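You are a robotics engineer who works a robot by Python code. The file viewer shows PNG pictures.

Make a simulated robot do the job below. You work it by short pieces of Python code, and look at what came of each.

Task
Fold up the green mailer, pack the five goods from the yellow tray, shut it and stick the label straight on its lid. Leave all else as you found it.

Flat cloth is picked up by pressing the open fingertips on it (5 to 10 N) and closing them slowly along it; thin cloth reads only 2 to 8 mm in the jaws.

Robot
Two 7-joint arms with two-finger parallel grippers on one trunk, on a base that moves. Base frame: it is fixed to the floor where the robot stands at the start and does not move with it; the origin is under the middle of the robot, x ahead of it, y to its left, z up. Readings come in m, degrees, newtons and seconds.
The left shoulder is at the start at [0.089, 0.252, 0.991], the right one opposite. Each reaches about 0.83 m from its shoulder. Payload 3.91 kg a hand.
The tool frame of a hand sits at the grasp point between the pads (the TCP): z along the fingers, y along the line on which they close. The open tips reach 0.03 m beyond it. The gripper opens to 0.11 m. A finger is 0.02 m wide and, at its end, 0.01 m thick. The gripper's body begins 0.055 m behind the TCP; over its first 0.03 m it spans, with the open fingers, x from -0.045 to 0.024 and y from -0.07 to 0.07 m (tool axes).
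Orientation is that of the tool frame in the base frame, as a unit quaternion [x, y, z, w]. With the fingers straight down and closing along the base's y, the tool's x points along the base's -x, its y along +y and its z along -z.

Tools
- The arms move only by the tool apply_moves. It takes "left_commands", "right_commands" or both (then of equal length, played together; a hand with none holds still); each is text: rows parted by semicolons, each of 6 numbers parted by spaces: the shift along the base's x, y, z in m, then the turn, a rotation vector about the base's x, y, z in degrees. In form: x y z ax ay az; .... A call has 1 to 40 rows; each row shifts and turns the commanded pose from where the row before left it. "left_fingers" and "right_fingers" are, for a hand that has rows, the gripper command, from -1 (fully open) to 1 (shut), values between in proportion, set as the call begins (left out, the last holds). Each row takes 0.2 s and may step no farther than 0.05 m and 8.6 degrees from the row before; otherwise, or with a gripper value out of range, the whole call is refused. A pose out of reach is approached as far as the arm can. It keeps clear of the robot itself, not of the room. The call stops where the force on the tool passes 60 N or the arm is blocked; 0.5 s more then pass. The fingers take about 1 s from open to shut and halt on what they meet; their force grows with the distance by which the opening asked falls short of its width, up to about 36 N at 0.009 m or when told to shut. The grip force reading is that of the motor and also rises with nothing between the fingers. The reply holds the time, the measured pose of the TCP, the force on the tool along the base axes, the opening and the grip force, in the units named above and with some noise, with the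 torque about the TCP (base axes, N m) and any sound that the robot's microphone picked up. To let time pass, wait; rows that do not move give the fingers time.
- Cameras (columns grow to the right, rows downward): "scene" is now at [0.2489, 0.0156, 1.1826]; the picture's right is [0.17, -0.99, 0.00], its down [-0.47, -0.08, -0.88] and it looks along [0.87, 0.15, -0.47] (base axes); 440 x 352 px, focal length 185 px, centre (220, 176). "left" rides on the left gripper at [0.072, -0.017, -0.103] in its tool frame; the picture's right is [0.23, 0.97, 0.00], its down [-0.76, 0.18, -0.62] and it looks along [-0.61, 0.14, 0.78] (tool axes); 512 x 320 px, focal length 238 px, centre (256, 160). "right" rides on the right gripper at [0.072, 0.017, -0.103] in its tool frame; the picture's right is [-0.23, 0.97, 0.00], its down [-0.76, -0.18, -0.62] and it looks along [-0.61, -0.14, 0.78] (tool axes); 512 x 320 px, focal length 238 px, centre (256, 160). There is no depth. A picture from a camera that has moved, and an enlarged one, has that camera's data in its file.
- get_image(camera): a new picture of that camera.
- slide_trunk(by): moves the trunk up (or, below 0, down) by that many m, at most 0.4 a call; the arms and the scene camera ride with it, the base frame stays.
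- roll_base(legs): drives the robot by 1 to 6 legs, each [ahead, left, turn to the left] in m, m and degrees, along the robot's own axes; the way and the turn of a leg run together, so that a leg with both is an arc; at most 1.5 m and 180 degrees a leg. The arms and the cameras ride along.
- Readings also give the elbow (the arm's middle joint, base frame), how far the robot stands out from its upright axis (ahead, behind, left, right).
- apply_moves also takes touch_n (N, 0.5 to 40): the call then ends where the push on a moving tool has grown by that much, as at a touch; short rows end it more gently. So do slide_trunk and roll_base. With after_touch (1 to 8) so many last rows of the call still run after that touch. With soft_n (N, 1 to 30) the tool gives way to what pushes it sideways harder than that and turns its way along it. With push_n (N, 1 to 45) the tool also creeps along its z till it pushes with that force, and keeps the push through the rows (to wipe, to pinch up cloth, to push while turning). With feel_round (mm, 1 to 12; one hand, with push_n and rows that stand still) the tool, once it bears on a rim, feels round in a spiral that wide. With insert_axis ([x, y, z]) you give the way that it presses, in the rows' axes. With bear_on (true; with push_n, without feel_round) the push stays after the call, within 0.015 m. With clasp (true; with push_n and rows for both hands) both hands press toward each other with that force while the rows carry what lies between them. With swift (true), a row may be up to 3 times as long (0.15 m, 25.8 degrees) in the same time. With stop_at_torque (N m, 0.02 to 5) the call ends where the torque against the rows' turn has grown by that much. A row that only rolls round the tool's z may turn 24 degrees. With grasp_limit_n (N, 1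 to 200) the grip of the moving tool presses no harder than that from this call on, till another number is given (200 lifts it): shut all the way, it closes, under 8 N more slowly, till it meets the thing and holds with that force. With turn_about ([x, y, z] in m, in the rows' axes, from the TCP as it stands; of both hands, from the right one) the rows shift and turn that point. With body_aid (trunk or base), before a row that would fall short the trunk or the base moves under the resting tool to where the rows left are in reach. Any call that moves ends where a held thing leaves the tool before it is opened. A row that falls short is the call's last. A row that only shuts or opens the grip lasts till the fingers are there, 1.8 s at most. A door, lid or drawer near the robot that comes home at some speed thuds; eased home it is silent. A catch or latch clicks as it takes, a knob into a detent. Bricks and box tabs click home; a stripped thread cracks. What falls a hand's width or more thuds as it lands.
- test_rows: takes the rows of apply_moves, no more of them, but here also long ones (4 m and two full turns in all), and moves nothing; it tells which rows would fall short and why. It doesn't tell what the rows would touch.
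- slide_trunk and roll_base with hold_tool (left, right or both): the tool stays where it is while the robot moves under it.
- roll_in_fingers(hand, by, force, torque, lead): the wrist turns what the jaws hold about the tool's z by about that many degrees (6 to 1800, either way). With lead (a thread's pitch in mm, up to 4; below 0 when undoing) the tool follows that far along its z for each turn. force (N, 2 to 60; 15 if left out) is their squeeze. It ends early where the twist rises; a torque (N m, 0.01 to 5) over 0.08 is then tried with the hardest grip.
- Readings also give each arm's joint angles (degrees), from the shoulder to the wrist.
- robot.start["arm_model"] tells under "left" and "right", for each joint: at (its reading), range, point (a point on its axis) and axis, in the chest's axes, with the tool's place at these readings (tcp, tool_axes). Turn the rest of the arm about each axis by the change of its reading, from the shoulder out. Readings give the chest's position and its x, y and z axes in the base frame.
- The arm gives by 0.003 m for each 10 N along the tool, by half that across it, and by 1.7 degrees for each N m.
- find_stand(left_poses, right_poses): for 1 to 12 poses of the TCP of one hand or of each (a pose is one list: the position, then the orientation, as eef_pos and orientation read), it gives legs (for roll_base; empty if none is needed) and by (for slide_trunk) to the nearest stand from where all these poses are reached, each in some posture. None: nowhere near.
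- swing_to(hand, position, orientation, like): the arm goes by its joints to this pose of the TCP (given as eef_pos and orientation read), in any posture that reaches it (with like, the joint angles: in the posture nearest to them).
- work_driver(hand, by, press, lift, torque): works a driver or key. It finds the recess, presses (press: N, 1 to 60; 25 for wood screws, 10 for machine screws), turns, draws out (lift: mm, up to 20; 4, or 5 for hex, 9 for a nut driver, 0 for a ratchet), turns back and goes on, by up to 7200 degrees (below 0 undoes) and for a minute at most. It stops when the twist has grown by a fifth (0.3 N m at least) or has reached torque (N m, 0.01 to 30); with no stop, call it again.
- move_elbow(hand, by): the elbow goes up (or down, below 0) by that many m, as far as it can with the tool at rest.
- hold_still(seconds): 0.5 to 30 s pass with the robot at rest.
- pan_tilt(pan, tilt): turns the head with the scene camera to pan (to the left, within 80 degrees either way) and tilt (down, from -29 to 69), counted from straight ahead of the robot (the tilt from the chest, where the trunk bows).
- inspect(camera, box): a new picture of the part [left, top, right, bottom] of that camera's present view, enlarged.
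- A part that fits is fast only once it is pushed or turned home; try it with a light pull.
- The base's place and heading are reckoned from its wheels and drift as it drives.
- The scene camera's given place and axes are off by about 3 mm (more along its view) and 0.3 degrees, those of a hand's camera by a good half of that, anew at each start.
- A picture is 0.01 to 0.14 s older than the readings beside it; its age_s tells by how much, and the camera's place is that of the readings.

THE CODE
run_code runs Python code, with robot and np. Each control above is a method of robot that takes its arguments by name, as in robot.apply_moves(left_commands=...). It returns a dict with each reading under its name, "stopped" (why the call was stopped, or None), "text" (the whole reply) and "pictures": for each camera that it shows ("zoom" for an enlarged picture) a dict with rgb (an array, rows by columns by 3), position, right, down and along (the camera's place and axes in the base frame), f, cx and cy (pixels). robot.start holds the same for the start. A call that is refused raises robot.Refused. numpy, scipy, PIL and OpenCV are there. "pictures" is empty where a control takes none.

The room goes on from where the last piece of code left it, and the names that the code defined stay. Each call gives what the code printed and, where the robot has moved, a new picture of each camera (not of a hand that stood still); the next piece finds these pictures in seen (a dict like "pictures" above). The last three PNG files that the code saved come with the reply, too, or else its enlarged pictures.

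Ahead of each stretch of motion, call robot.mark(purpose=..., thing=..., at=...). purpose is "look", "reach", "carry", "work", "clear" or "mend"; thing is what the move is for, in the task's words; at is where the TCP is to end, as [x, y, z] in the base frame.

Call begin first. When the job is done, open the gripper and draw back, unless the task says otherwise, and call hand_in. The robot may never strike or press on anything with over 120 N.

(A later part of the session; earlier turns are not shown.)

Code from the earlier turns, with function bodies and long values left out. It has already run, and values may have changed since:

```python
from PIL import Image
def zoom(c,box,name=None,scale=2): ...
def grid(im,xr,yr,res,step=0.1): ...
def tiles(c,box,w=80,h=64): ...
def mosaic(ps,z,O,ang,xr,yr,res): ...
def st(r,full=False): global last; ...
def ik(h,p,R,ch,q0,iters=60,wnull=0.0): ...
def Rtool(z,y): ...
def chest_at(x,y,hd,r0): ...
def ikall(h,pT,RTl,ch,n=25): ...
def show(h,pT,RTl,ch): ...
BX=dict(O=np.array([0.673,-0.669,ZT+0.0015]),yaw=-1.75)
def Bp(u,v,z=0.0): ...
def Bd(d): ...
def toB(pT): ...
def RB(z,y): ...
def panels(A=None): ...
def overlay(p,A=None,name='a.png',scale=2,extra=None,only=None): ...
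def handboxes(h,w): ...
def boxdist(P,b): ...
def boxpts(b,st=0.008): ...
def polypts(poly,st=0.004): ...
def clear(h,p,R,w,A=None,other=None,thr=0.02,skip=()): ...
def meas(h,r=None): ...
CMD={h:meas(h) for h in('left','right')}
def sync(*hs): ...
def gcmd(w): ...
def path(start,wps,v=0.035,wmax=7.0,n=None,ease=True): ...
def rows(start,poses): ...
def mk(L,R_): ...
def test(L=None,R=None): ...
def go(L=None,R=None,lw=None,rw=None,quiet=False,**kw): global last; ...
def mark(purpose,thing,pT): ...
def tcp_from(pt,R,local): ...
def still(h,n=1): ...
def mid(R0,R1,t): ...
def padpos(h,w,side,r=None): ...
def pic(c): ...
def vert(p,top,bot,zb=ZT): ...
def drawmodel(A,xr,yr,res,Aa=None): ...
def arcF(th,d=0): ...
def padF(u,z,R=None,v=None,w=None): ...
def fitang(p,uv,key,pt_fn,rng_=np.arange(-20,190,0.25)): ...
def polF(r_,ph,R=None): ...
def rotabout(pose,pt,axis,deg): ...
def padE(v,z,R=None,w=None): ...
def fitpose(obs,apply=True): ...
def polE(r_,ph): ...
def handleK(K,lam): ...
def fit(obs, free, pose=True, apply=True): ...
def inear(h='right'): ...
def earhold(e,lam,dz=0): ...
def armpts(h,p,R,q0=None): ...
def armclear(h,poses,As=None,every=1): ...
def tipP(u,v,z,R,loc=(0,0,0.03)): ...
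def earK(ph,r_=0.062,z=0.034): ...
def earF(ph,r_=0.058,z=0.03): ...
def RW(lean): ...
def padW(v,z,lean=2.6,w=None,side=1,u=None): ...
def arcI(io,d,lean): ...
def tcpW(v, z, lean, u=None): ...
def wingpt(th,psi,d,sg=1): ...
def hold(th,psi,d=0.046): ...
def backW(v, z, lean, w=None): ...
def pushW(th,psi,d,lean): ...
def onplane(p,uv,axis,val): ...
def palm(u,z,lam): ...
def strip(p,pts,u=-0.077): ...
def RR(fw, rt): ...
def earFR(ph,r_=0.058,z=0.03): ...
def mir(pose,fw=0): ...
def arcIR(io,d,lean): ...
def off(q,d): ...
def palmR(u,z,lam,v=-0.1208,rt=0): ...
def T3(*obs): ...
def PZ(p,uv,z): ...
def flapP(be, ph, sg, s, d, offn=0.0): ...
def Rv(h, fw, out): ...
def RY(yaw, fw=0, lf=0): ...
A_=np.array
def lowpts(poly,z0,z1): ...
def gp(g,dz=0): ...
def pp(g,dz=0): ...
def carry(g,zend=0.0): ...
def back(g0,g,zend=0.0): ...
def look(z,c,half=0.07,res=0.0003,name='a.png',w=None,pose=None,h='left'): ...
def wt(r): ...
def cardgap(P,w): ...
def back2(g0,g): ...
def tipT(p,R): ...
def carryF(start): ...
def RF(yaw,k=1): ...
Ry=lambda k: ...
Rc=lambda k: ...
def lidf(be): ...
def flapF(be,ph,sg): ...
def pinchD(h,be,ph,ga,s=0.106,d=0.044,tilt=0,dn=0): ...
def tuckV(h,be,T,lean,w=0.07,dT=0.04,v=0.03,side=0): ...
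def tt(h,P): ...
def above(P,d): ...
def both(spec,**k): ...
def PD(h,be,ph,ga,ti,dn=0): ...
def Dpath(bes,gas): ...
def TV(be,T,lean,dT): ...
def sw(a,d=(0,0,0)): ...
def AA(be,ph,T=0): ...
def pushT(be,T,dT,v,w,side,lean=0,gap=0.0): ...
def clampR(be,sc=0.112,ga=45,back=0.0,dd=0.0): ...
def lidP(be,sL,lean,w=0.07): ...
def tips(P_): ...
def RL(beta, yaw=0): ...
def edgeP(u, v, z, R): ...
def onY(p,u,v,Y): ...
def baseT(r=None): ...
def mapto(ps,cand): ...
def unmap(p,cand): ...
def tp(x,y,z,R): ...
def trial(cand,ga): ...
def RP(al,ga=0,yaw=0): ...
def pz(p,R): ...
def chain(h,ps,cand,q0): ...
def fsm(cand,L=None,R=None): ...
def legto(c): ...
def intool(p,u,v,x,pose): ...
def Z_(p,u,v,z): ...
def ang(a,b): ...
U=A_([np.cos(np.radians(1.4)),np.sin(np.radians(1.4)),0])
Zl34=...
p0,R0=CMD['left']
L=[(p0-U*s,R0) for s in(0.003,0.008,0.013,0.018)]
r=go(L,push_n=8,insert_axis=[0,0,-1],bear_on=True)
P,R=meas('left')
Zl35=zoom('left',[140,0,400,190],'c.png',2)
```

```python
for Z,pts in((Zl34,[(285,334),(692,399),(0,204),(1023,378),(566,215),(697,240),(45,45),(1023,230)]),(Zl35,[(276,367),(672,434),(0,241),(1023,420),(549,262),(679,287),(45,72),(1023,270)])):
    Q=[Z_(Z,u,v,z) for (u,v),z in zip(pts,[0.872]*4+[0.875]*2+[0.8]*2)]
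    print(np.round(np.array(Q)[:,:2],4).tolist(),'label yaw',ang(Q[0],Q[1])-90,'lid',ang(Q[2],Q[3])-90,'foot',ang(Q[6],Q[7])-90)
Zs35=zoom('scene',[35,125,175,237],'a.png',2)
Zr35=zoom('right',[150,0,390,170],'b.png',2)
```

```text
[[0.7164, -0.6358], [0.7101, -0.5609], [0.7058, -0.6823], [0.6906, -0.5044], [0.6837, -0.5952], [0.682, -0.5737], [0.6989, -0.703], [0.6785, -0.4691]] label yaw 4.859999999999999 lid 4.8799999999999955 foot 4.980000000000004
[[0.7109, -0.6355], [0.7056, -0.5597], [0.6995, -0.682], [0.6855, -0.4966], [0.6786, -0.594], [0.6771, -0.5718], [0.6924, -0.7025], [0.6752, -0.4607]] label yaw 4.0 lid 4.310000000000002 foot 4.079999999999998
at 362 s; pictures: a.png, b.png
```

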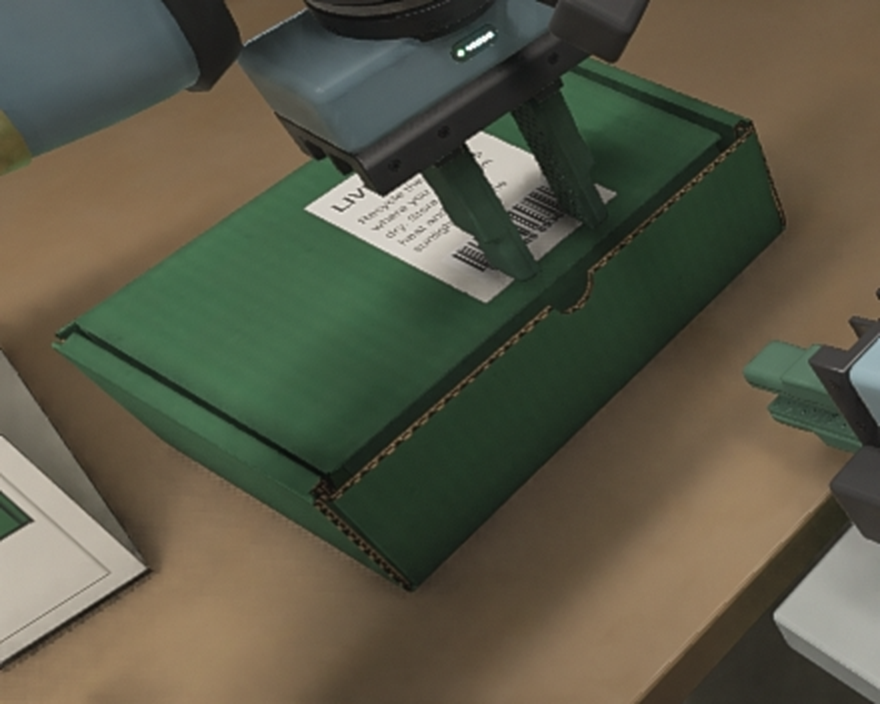

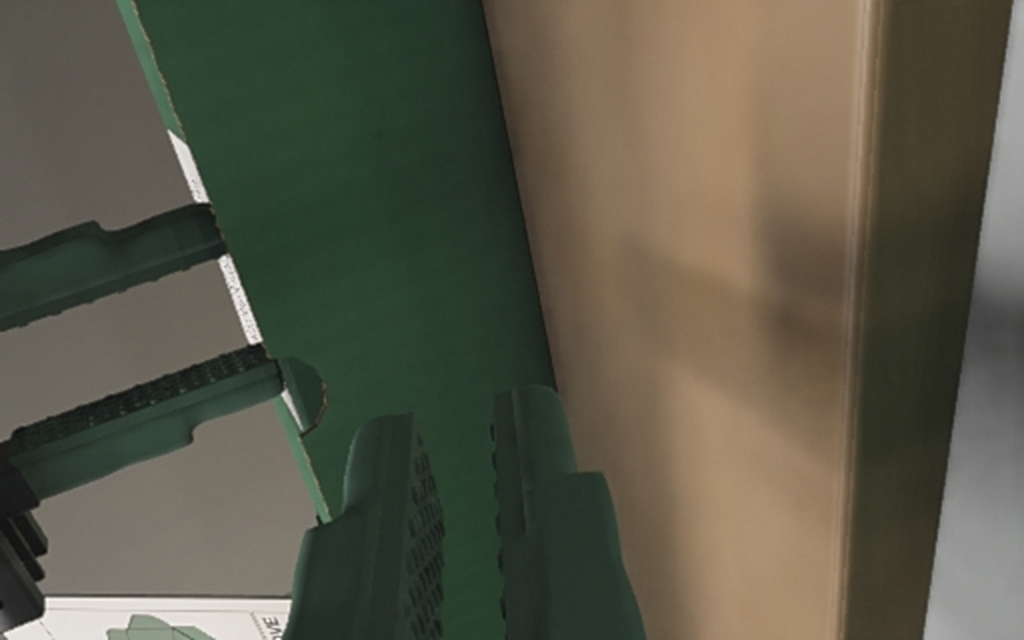

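```python
BX['O'][:2]=[0.7655,-0.577];BX['yaw']=4.2
F0=A_([0.7083,-0.5976,0]);U=A_([np.cos(np.radians(4.2)),np.sin(np.radians(4.2)),0])
def rub(s,dz=0.0,F=None):
    lam=3+22*(s+0.002)/0.113;R=RY(BX['yaw'],lam)
    C=(F0 if F is None else F)+U*s+A_([0,0,0.8725+0.0035*s/0.113+dz])
    return (C-R@A_([0.009,0,0.03]),R)
sync('left');p0,R0=CMD['left']
L=path(CMD['left'],[(p0+A_([0.003,0,0.012]),R0,0.012),rub(0.06,0.014),rub(0.111,0.006)+(0.02,)],v=0.025,wmax=4)
Br=tp(0.6745,-0.6005,0.855,RP(17,0,4.0))
Rr=path(CMD['right'],[Br],n=len(L))
S1_=[rub(s) for s in np.linspace(0.111,-0.002,14)]
test(L+S1_,Rr);armclear('left',L+S1_,every=6)
for w in L[-1:]+S1_[::3]: print(clear('left',*w,0.062,other=(*Br,0.011),skip=('L','T','DL','DR')))
print(clear('right',*Br,0.011,thr=0.03))
```

```text
TEST 22 8 every row is in reach
   arm 0 e0 elb [ 0.63 -0.3   1.1 ] [123  11 -92  57  91 -90  84] {}
   arm 6 e0 elb [ 0.63 -0.3   1.11] [ 126   10 -100   52   77  -83   83] {}
   arm 12 e0 elb [ 0.63 -0.3   1.1 ] [125  10 -98  53  79 -84  84] {}
   arm 18 e0 elb [ 0.64 -0.3   1.1 ] [123  11 -94  57  86 -88  86] {}
   arm 21 e0 elb [ 0.64 -0.3   1.1 ] [123  12 -92  58  90 -89  87] {}

K/f+ 19

hand/cam 47
hand/cam 44
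hand/f- 41
F/f- 3, L/f- 19, T/f- 18, table/rail 24.4
at 362 s; pictures: scene
```

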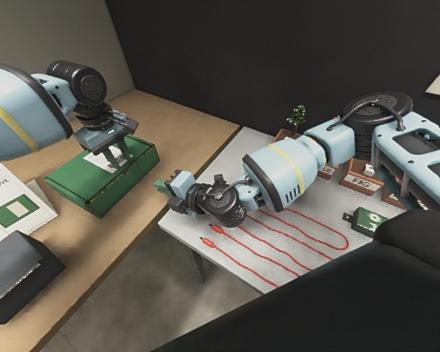

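```python
mark('reach','label',L[-1][0])
r=go(L,Rr)
if not r['stopped']:
    mark('work','label',S1_[-1][0])
    r=go(path(CMD['left'],[rub(0.111,-0.004)],v=0.003,ease=False),touch_n=4,quiet=True)
    P,R=meas('left');C=P+R@A_([0.009,0,0.03]);print('contact',np.round(C,4),r['stopped'] is not None)
    dz=CMD['left'][0][2]-rub(0.111)[0][2]
    S=[rub(0.111,dz)]+[rub(s,dz) for s in np.linspace(0.111,-0.002,15)[1:]]
    r=go(S,push_n=8,insert_axis=[0,0,-1],bear_on=True)
    Zs36=zoom('scene',[35,125,175,237],'a.png',2)
    Zl36=zoom('left',[140,0,400,190],'c.png',2)
```

```text
left err mm [-2.2 -0.4 -2. ] deg [-0.2  0.5 -0. ]
  right err mm [0.8 0.3 0.9] deg [0.1 0.3 0.1]
L T[0.8123, -0.5902, 0.9109] F[-1.1, 0.2, 0.2] w=0.0280 g=0.1 elbT[0.63, -0.31, 1.1] q[124, 10, -99, 50, 74, -82, 83]
R T[0.6467, -0.6022, 0.8647] F[-0.1, 1.1, -0.5] w=0.0111 g=0.0 elbT[0.25, -0.8, 1.04] q[115, 21, -112, 100, -10, -40, 15]
  stopped: None | t: 363.9 | left joints allow a turn about the tool's z of: [250.0, -90.0] | right joints allow a turn about the tool's z of: [260.0, -230.0]
contact [ 0.8168 -0.5907  0.8758] True
  left err mm [ 1.3  0.3 -0.7] deg [-0.1 -0.3 -0.3]
L T[0.715, -0.5969, 0.902] F[4.1, 0.2, 7.9] w=0.0280 g=0.1 elbT[0.64, -0.3, 1.09] q[121, 12, -89, 58, 86, -91, 87]
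R T[0.6457, -0.6024, 0.8646] F[-2.8, -1.2, 0.3] w=0.0110 g=0.1 elbT[0.25, -0.8, 1.04] q[115, 21, -112, 101, -10, -40, 15]
  stopped: None | t: 368.6 | left_still pressing with: 8 | left joints allow a turn about the tool's z of: [250.0, -80.0]
at 369 s; pictures: scene, right, left, a.png, c.png
```

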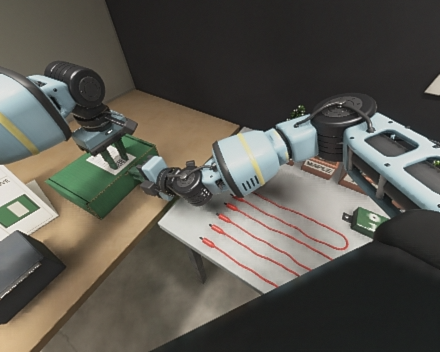

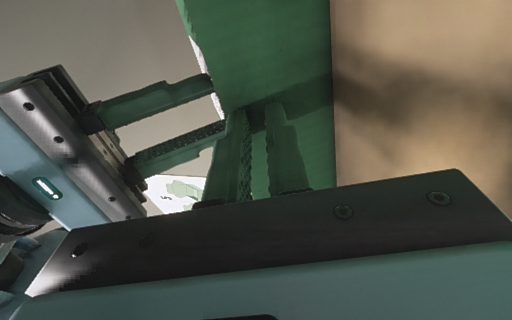

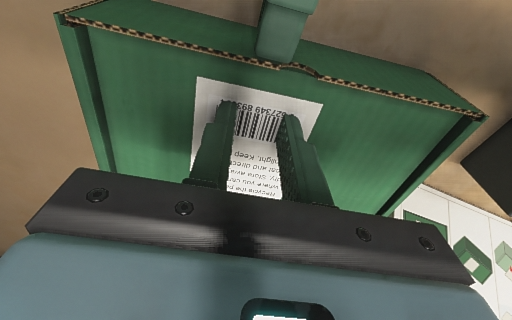

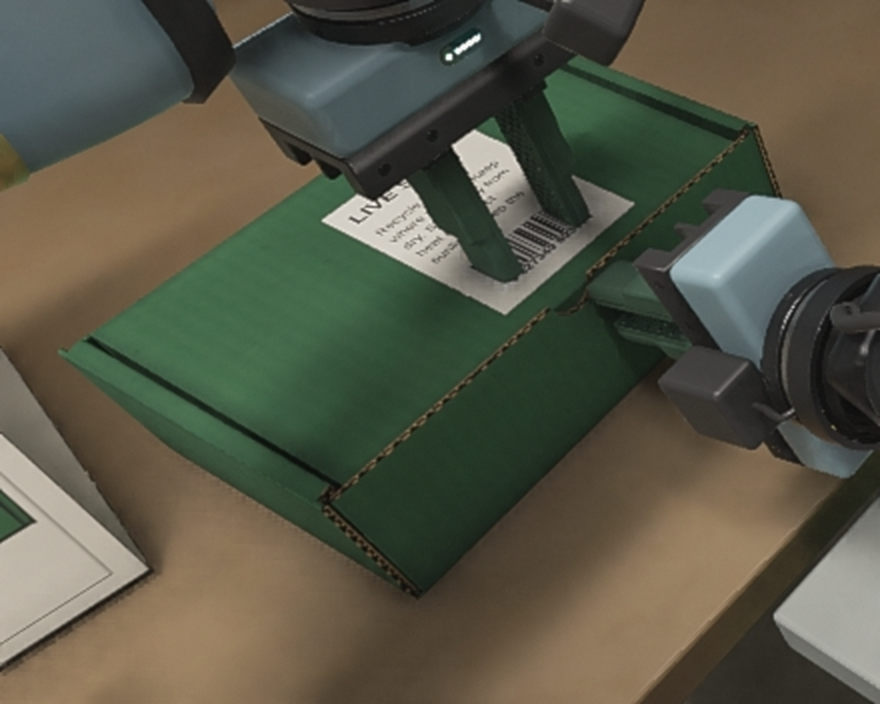

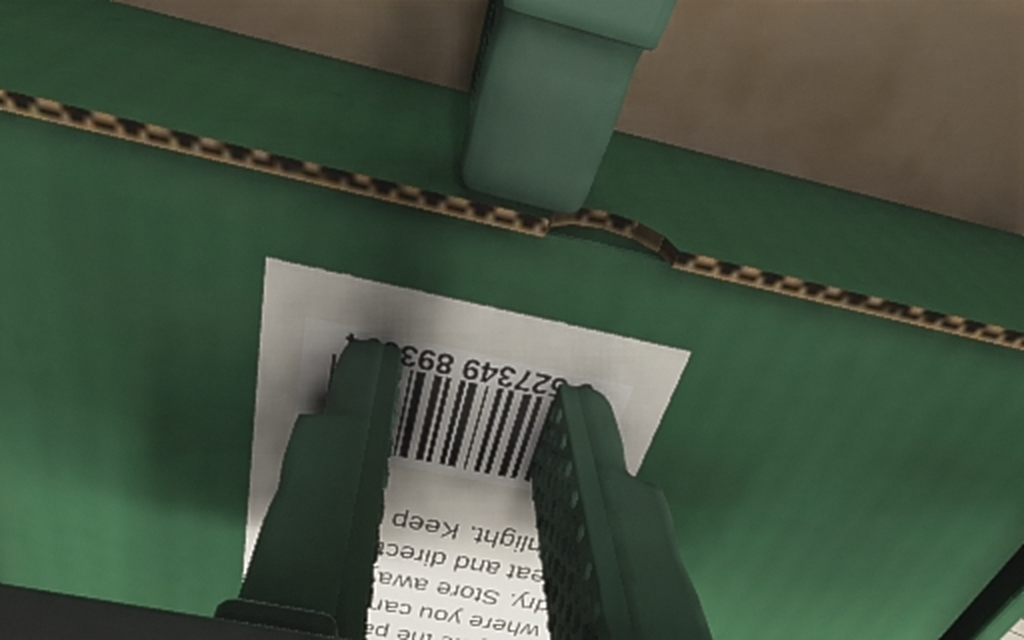

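```python
a,b_=Z_(Zl36,266,257,0.8725),Z_(Zl36,691,352,0.8725);print(np.round(a,4),np.round(b_,4),ang(a,b_)-90,np.linalg.norm(a-b_))
c,d=Z_(Zl36,0,111,0.875),Z_(Zl36,1023,350,0.875);print('wall',ang(c,d)-90)
Fm=(a+b_)/2*A_([1,1,0]);yw=ang(a,b_)-90
BX['yaw']=yw;U=A_([np.cos(np.radians(yw)),np.sin(np.radians(yw)),0])
F0=Fm+U*0.008     # the lid springs back part of the way when let go
sync('left');p0,R0=CMD['left']
L=path(CMD['left'],[(p0+A_([0.003,0,0.012]),R0,0.012),rub(0.06,0.015),rub(0.112,0.008)+(0.02,)],v=0.025,wmax=4)
test(L+[rub(s) for s in np.linspace(0.112,-0.010,8)])
mark('reach','label',L[-1][0])
r=go(L,lw=0.061)
Zl37=zoom('left',[100,0,420,200],'c.png',2)
Zs37=zoom('scene',[35,125,175,237],'a.png',2)
```

```text
[ 0.6993 -0.6363  0.8725] [ 0.6939 -0.5608  0.8725] 4.069999999999993 0.07567236469254106
wall 4.310000000000002
TEST 16 0 every row is in reach
  left err mm [-0.5 -1.  -1.5] deg [0.3 0.6 0.4]
L T[0.8111, -0.5913, 0.9134] F[-0.4, -0.0, -1.4] w=0.0610 g=0.1 elbT[0.63, -0.31, 1.1] q[123, 9, -95, 49, 70, -84, 82]
R T[0.6444, -0.6033, 0.8645] F[0.2, 0.2, 0.6] w=0.0111 g=0.6 elbT[0.25, -0.8, 1.04] q[115, 21, -112, 100, -10, -40, 15]
  stopped: None | t: 370.7 | left joints allow a turn about the tool's z of: [250.0, -90.0]
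at 371 s; pictures: scene, left, c.png, a.png
```

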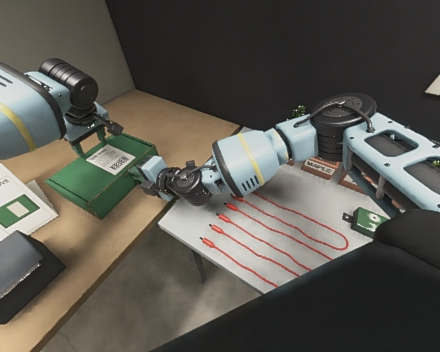

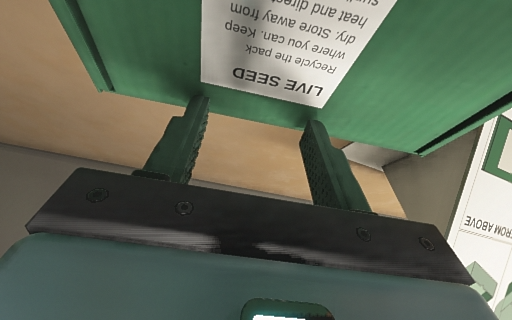

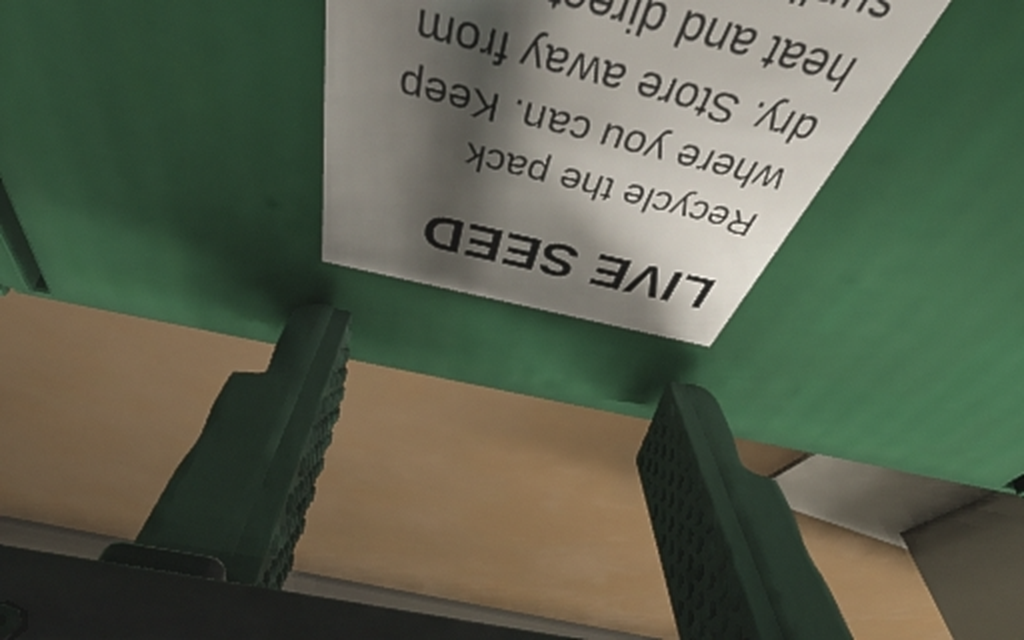

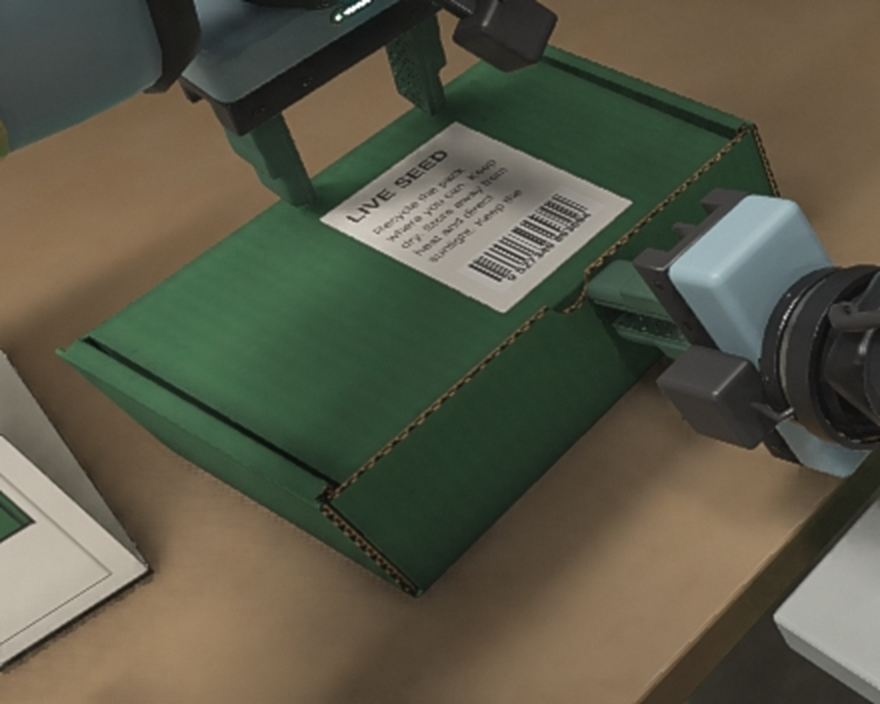

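```python
a,b_=Z_(Zl37,322,261,0.876),Z_(Zl37,710,347,0.876);print(np.round(a,4),np.round(b_,4),ang(a,b_)-90,np.linalg.norm(a-b_))
Bm=(a+b_)/2*A_([1,1,0]);F0=Bm-U*0.114;print(np.round(F0,4),np.round(Fm,4))
e=meas('left')[0]-CMD['left'][0];e[2]=0
def rub2(s,dz): p,R=rub(s,dz);return (p-e,R)
mark('work','label',rub2(-0.003,0)[0])
r=go(path(CMD['left'],[rub2(0.111,0.003),rub2(0.111,-0.004)+(0.003,)],v=0.005,ease=False),touch_n=4,quiet=True)
P,R=meas('left');C=P+R@A_([0.009,0,0.03]);print('contact',np.round(C,4),r['stopped'] is not None)
dz=CMD['left'][0][2]-rub(0.111)[0][2]
S=[rub2(0.111,dz)]+[rub2(s,dz) for s in np.linspace(0.111,-0.004,15)[1:]]
r=go(S,push_n=8,insert_axis=[0,0,-1],bear_on=True)
Zs38=zoom('scene',[35,125,175,237],'a.png',2)
Zl38=zoom('left',[110,0,410,200],'c.png',2)
```

```text
[ 0.8137 -0.6271  0.876 ] [ 0.8082 -0.5519  0.876 ] 4.209999999999994 0.07540695854187833
[ 0.6972 -0.5976  0.    ] [ 0.6966 -0.5985  0.    ]
contact [ 0.8075 -0.5881  0.8763] True
  left err mm [ 0.1 -0.4  0.2] deg [ 0.  -0.3 -0.4]
L T[0.7015, -0.5968, 0.9033] F[3.9, 0.1, 7.7] w=0.0610 g=0.0 elbT[0.64, -0.29, 1.08] q[120, 12, -87, 61, 85, -92, 89]
R T[0.6449, -0.602, 0.8659] F[-2.1, -0.8, 0.2] w=0.0107 g=0.1 elbT[0.25, -0.8, 1.04] q[115, 21, -112, 101, -10, -40, 15]
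  stopped: None | t: 375.7 | left_still pressing with: 8 | left joints allow a turn about the tool's z of: [260.0, -80.0]
at 376 s; pictures: scene, left, a.png, c.png
```

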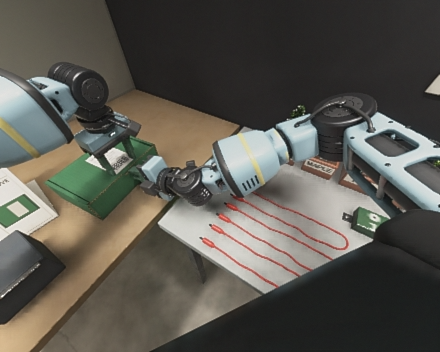

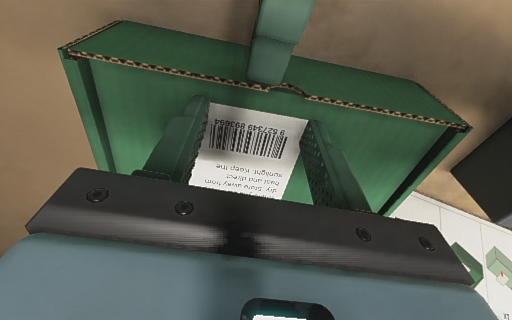

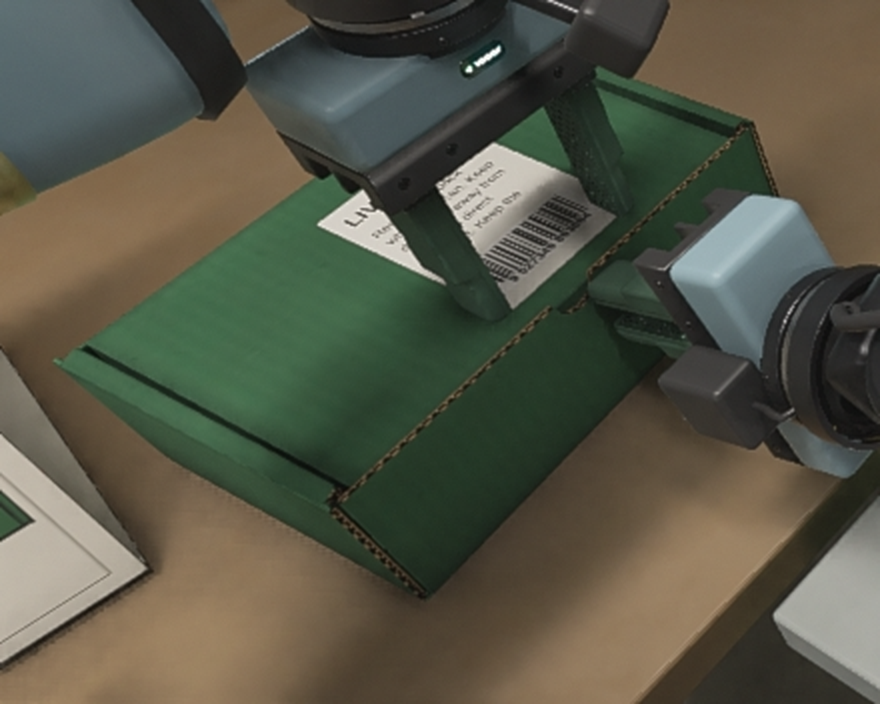

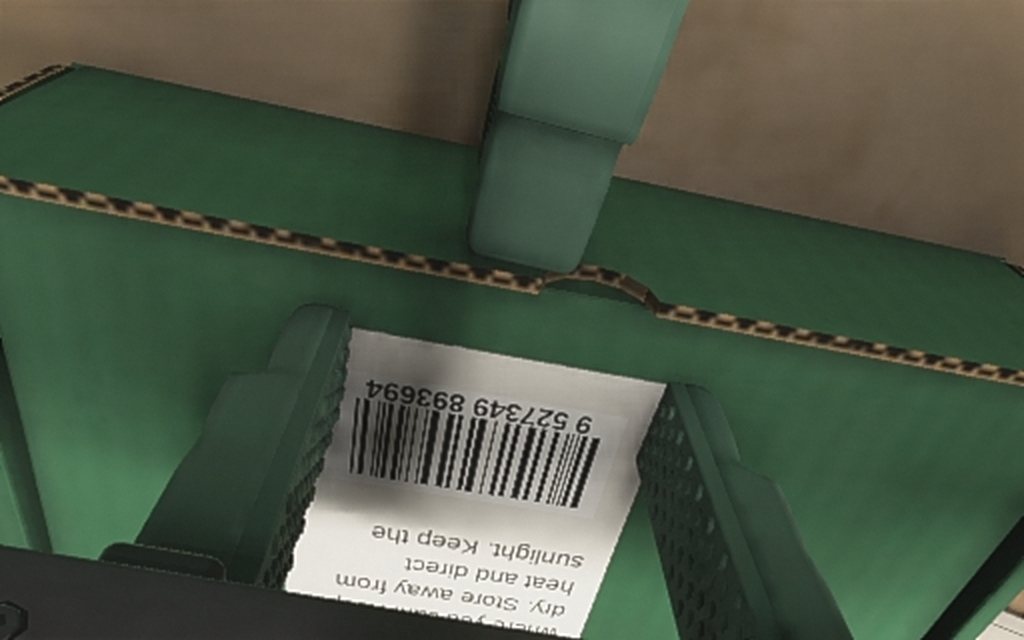

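```python
sync('left');pl,Rl=CMD['left'];pr,Rr0=CMD['right']
L1=[(pl+A_([0,0,0.008]),Rl),(pl+A_([0,0.002,0.025]),Rl),(pl+A_([0,0.008,0.045]),Rl)]
R1=[(pr+A_([-0.008,0,0.001]),Rr0),(pr+A_([-0.022,0,0.008]),Rr0),(pr+A_([-0.038,0,0.022]),Rr0)]
EL=tp(0.66,-0.36,0.99,RY(0,0));ER=(A_([0.545,-0.63,0.975]),RP(22,0,0))
L2=path(L1[-1],[(pl+A_([-0.005,0.06,0.095]),Rl),EL],v=0.035)
R2=path(R1[-1],[ER],n=len(L2))
test(L1+L2,R1+R2);armclear('right',R1+R2,every=100);armclear('left',L1+L2,every=100)
print([clear('left',*a,0.11,other=(*b,0.11),thr=0.02) for a,b in zip(L2,R2)],[clear('right',*b,min(0.11,0.011+0.024*(i+1)),thr=0.02) for i,b in enumerate(R2)])
```

```text
TEST 12 12 every row is in reach
   arm 0 e0 elb [ 0.24 -0.8   1.04] [ 115   22 -112  102  -11  -41   15] {}
   arm 11 e0 elb [ 0.17 -0.84  1.15] [ 136   36 -115  128   13  -49    8] {}
   arm 0 e0 elb [ 0.64 -0.29  1.09] [121  12 -87  61  86 -93  89] {}
   arm 11 e0 elb [ 0.67 -0.06  1.12] [ 128   52  -77  112  101 -105   98] {}
['hand/f- 47', 'hand/f- 50', '', '', '', '', '', '', ''] ['', '', '', '', '', '', '', '', '']
at 376 s; pictures: scene
```

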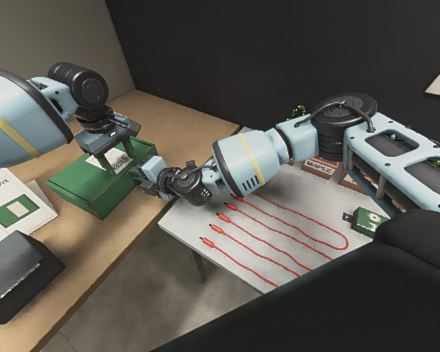

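```python
Zw=zoom('scene',[380,55,440,115],'a.png',1.5)
p=pic('scene');print([np.round(onY(p,428*2,92*2,Y),3) for Y in(-0.95,-1.0)])
```

```text
[array([ 0.128, -0.95 ,  1.082]), array([ 0.113, -1.   ,  1.065])]
at 376 s; pictures: a.png
```

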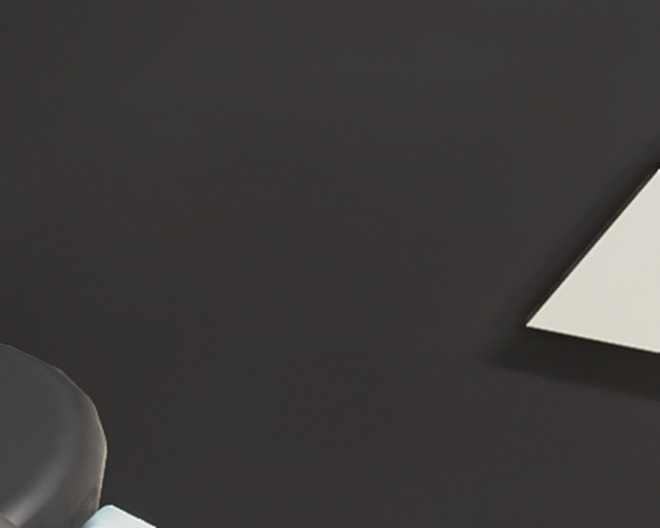

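```python
ER=(A_([0.555,-0.61,0.968]),RP(22,0,0));R2=path(R1[-1],[ER],n=len(L2))
mark('clear','green mailer',EL[0])
r=go(L1,R1,quiet=True)
if not r['stopped']: r=go(L2,R2,lw=0.11,rw=0.11)
Zs39=zoom('scene',[35,125,175,237],'a.png',2)
Zr39=zoom('right',[200,0,512,195],'b.png',2)
```

```text
left err mm [-1.6  0.7 -3.1] deg [-0.4  0.3  0.3]
  right err mm [0.5 0.8 1.1] deg [ 0.2  0.4 -0.2]
L T[0.6584, -0.3593, 1.0169] F[-1.2, -0.5, -0.3] w=0.1100 g=0.1 elbT[0.67, -0.06, 1.12] q[126, 53, -77, 113, 101, -105, 99]
R T[0.5555, -0.6092, 0.9691] F[0.5, 0.2, 0.4] w=0.1096 g=0.0 elbT[0.19, -0.83, 1.14] q[133, 32, -113, 126, 13, -52, 7]
  stopped: None | t: 379.0 | left joints allow a turn about the tool's z of: [270.0, -70.0] | right joints allow a turn about the tool's z of: [270.0, -230.0]
at 379 s; pictures: scene, right, left, a.png, b.png
```

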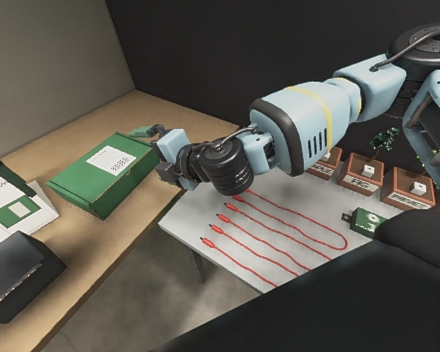

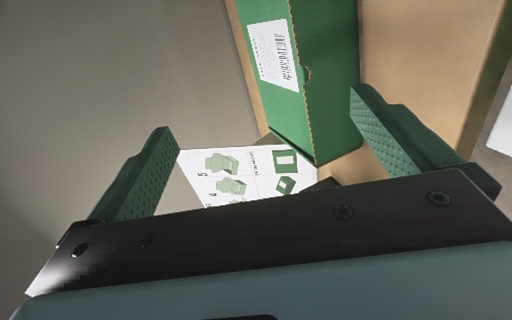

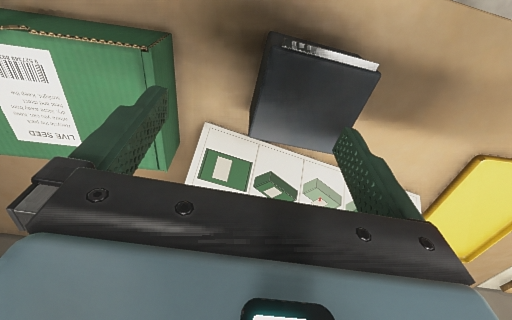

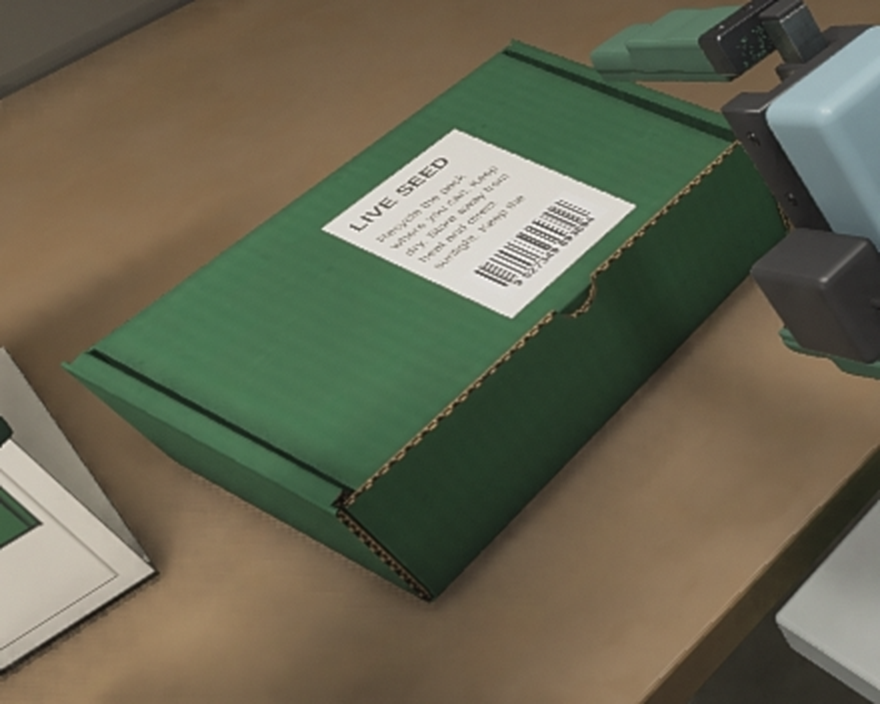

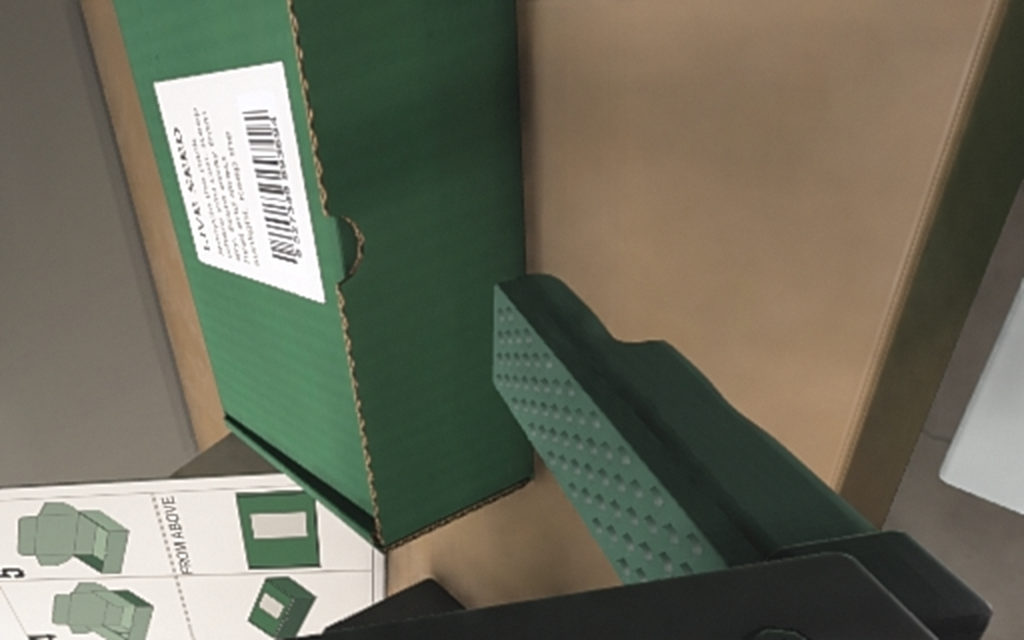

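```python
r=robot.hold_still(seconds=3);st(r)
ts=tiles('scene',[35,125,175,230],80,64)
xr=(0.65,0.86);yr=(-0.73,-0.44);res=0.0003
Image.fromarray(grid(mosaic(ts,0.876,(0,0),53,xr,yr,res),xr,yr,res,0.02)).save('a.png')
Zs40=zoom('scene',[35,125,175,237]);Zr40=zoom('right',[200,0,512,195]);Zl40=zoom('left',[0,0,288,180],'b.png',2)
Cs={k:T3((Zs40,a),(Zr40,b))[0] for k,(a,b) in dict(BL=((321,229),(198,261)),BR=((455,129),(153,83)),FR=((636,205),(281,62)),FL=((512,319),(325,303))).items()}
print(Cs)
Q=[Z_(Zs40,u,v,0.876) for u,v in[(321,229),(455,129),(636,205),(512,319)]]
print('label',ang(Q[3],Q[0]),ang(Q[2],Q[1]),ang(Q[1],Q[0])-90,ang(Q[2],Q[3])-90)
print('lid back edge',ang(Z_(Zs40,502,50,0.876),Z_(Zs40,90,351,0.876))-90,'left wall',ang(Z_(Zs40,333,511,0.882),Z_(Zs40,61,364,0.882)))
```

```text
L T[0.6587, -0.3597, 1.017] F[0.2, 0.1, 0.1] w=0.1100 g=0.1 elbT[0.67, -0.06, 1.12] q[126, 53, -77, 113, 101, -105, 98]
R T[0.555, -0.6101, 0.9687] F[-0.9, -0.7, 0.2] w=0.1096 g=0.1 elbT[0.19, -0.83, 1.14] q[133, 32, -113, 126, 13, -52, 7]
  stopped: None | t: 382.0 | left_mean force: [0.18, -0.13, -0.03] | right_mean force: [0.0, 0.03, -0.17]
{'BL': array([ 0.8093, -0.5491,  0.8735]), 'BR': array([ 0.8177, -0.6264,  0.8729]), 'FR': array([ 0.7031, -0.6381,  0.8689]), 'FL': array([ 0.6942, -0.5609,  0.869 ])}
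label 4.94 4.69 5.519999999999996 6.469999999999999
lid back edge 6.209999999999994 left wall 5.92
at 382 s; pictures: scene, a.png, b.png
```

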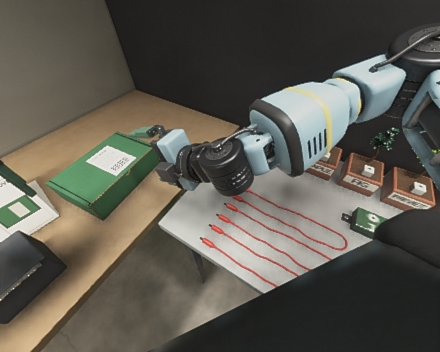

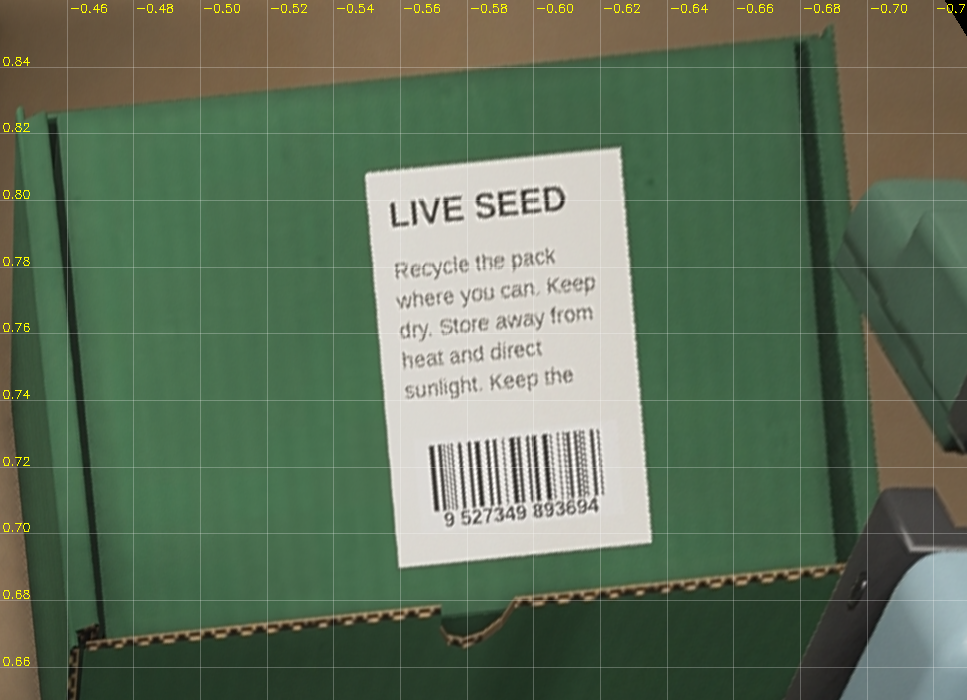

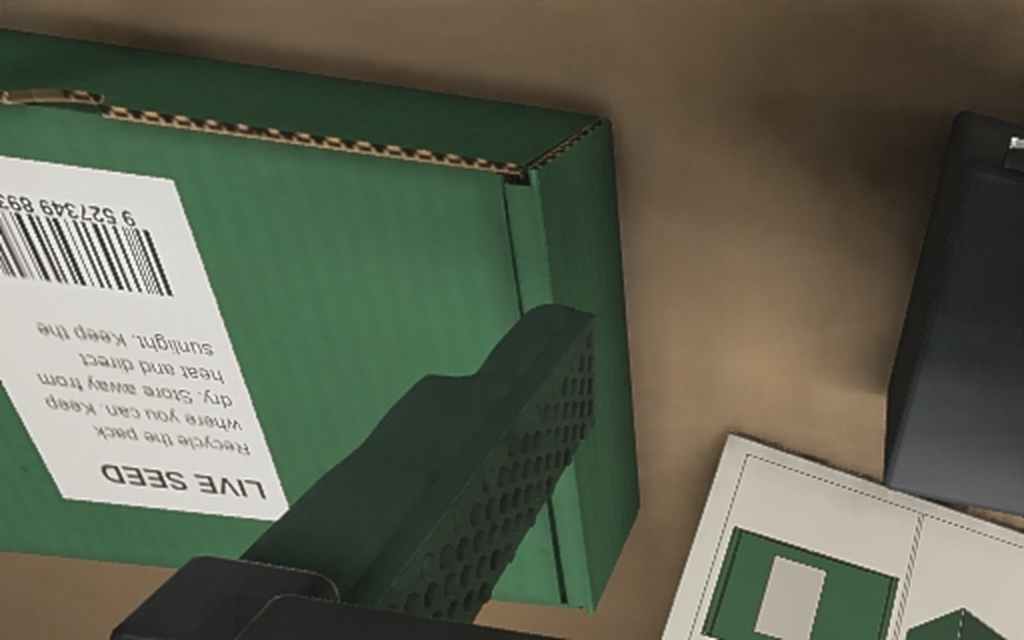

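Request:
hand_in()

```text
Handed in.
```

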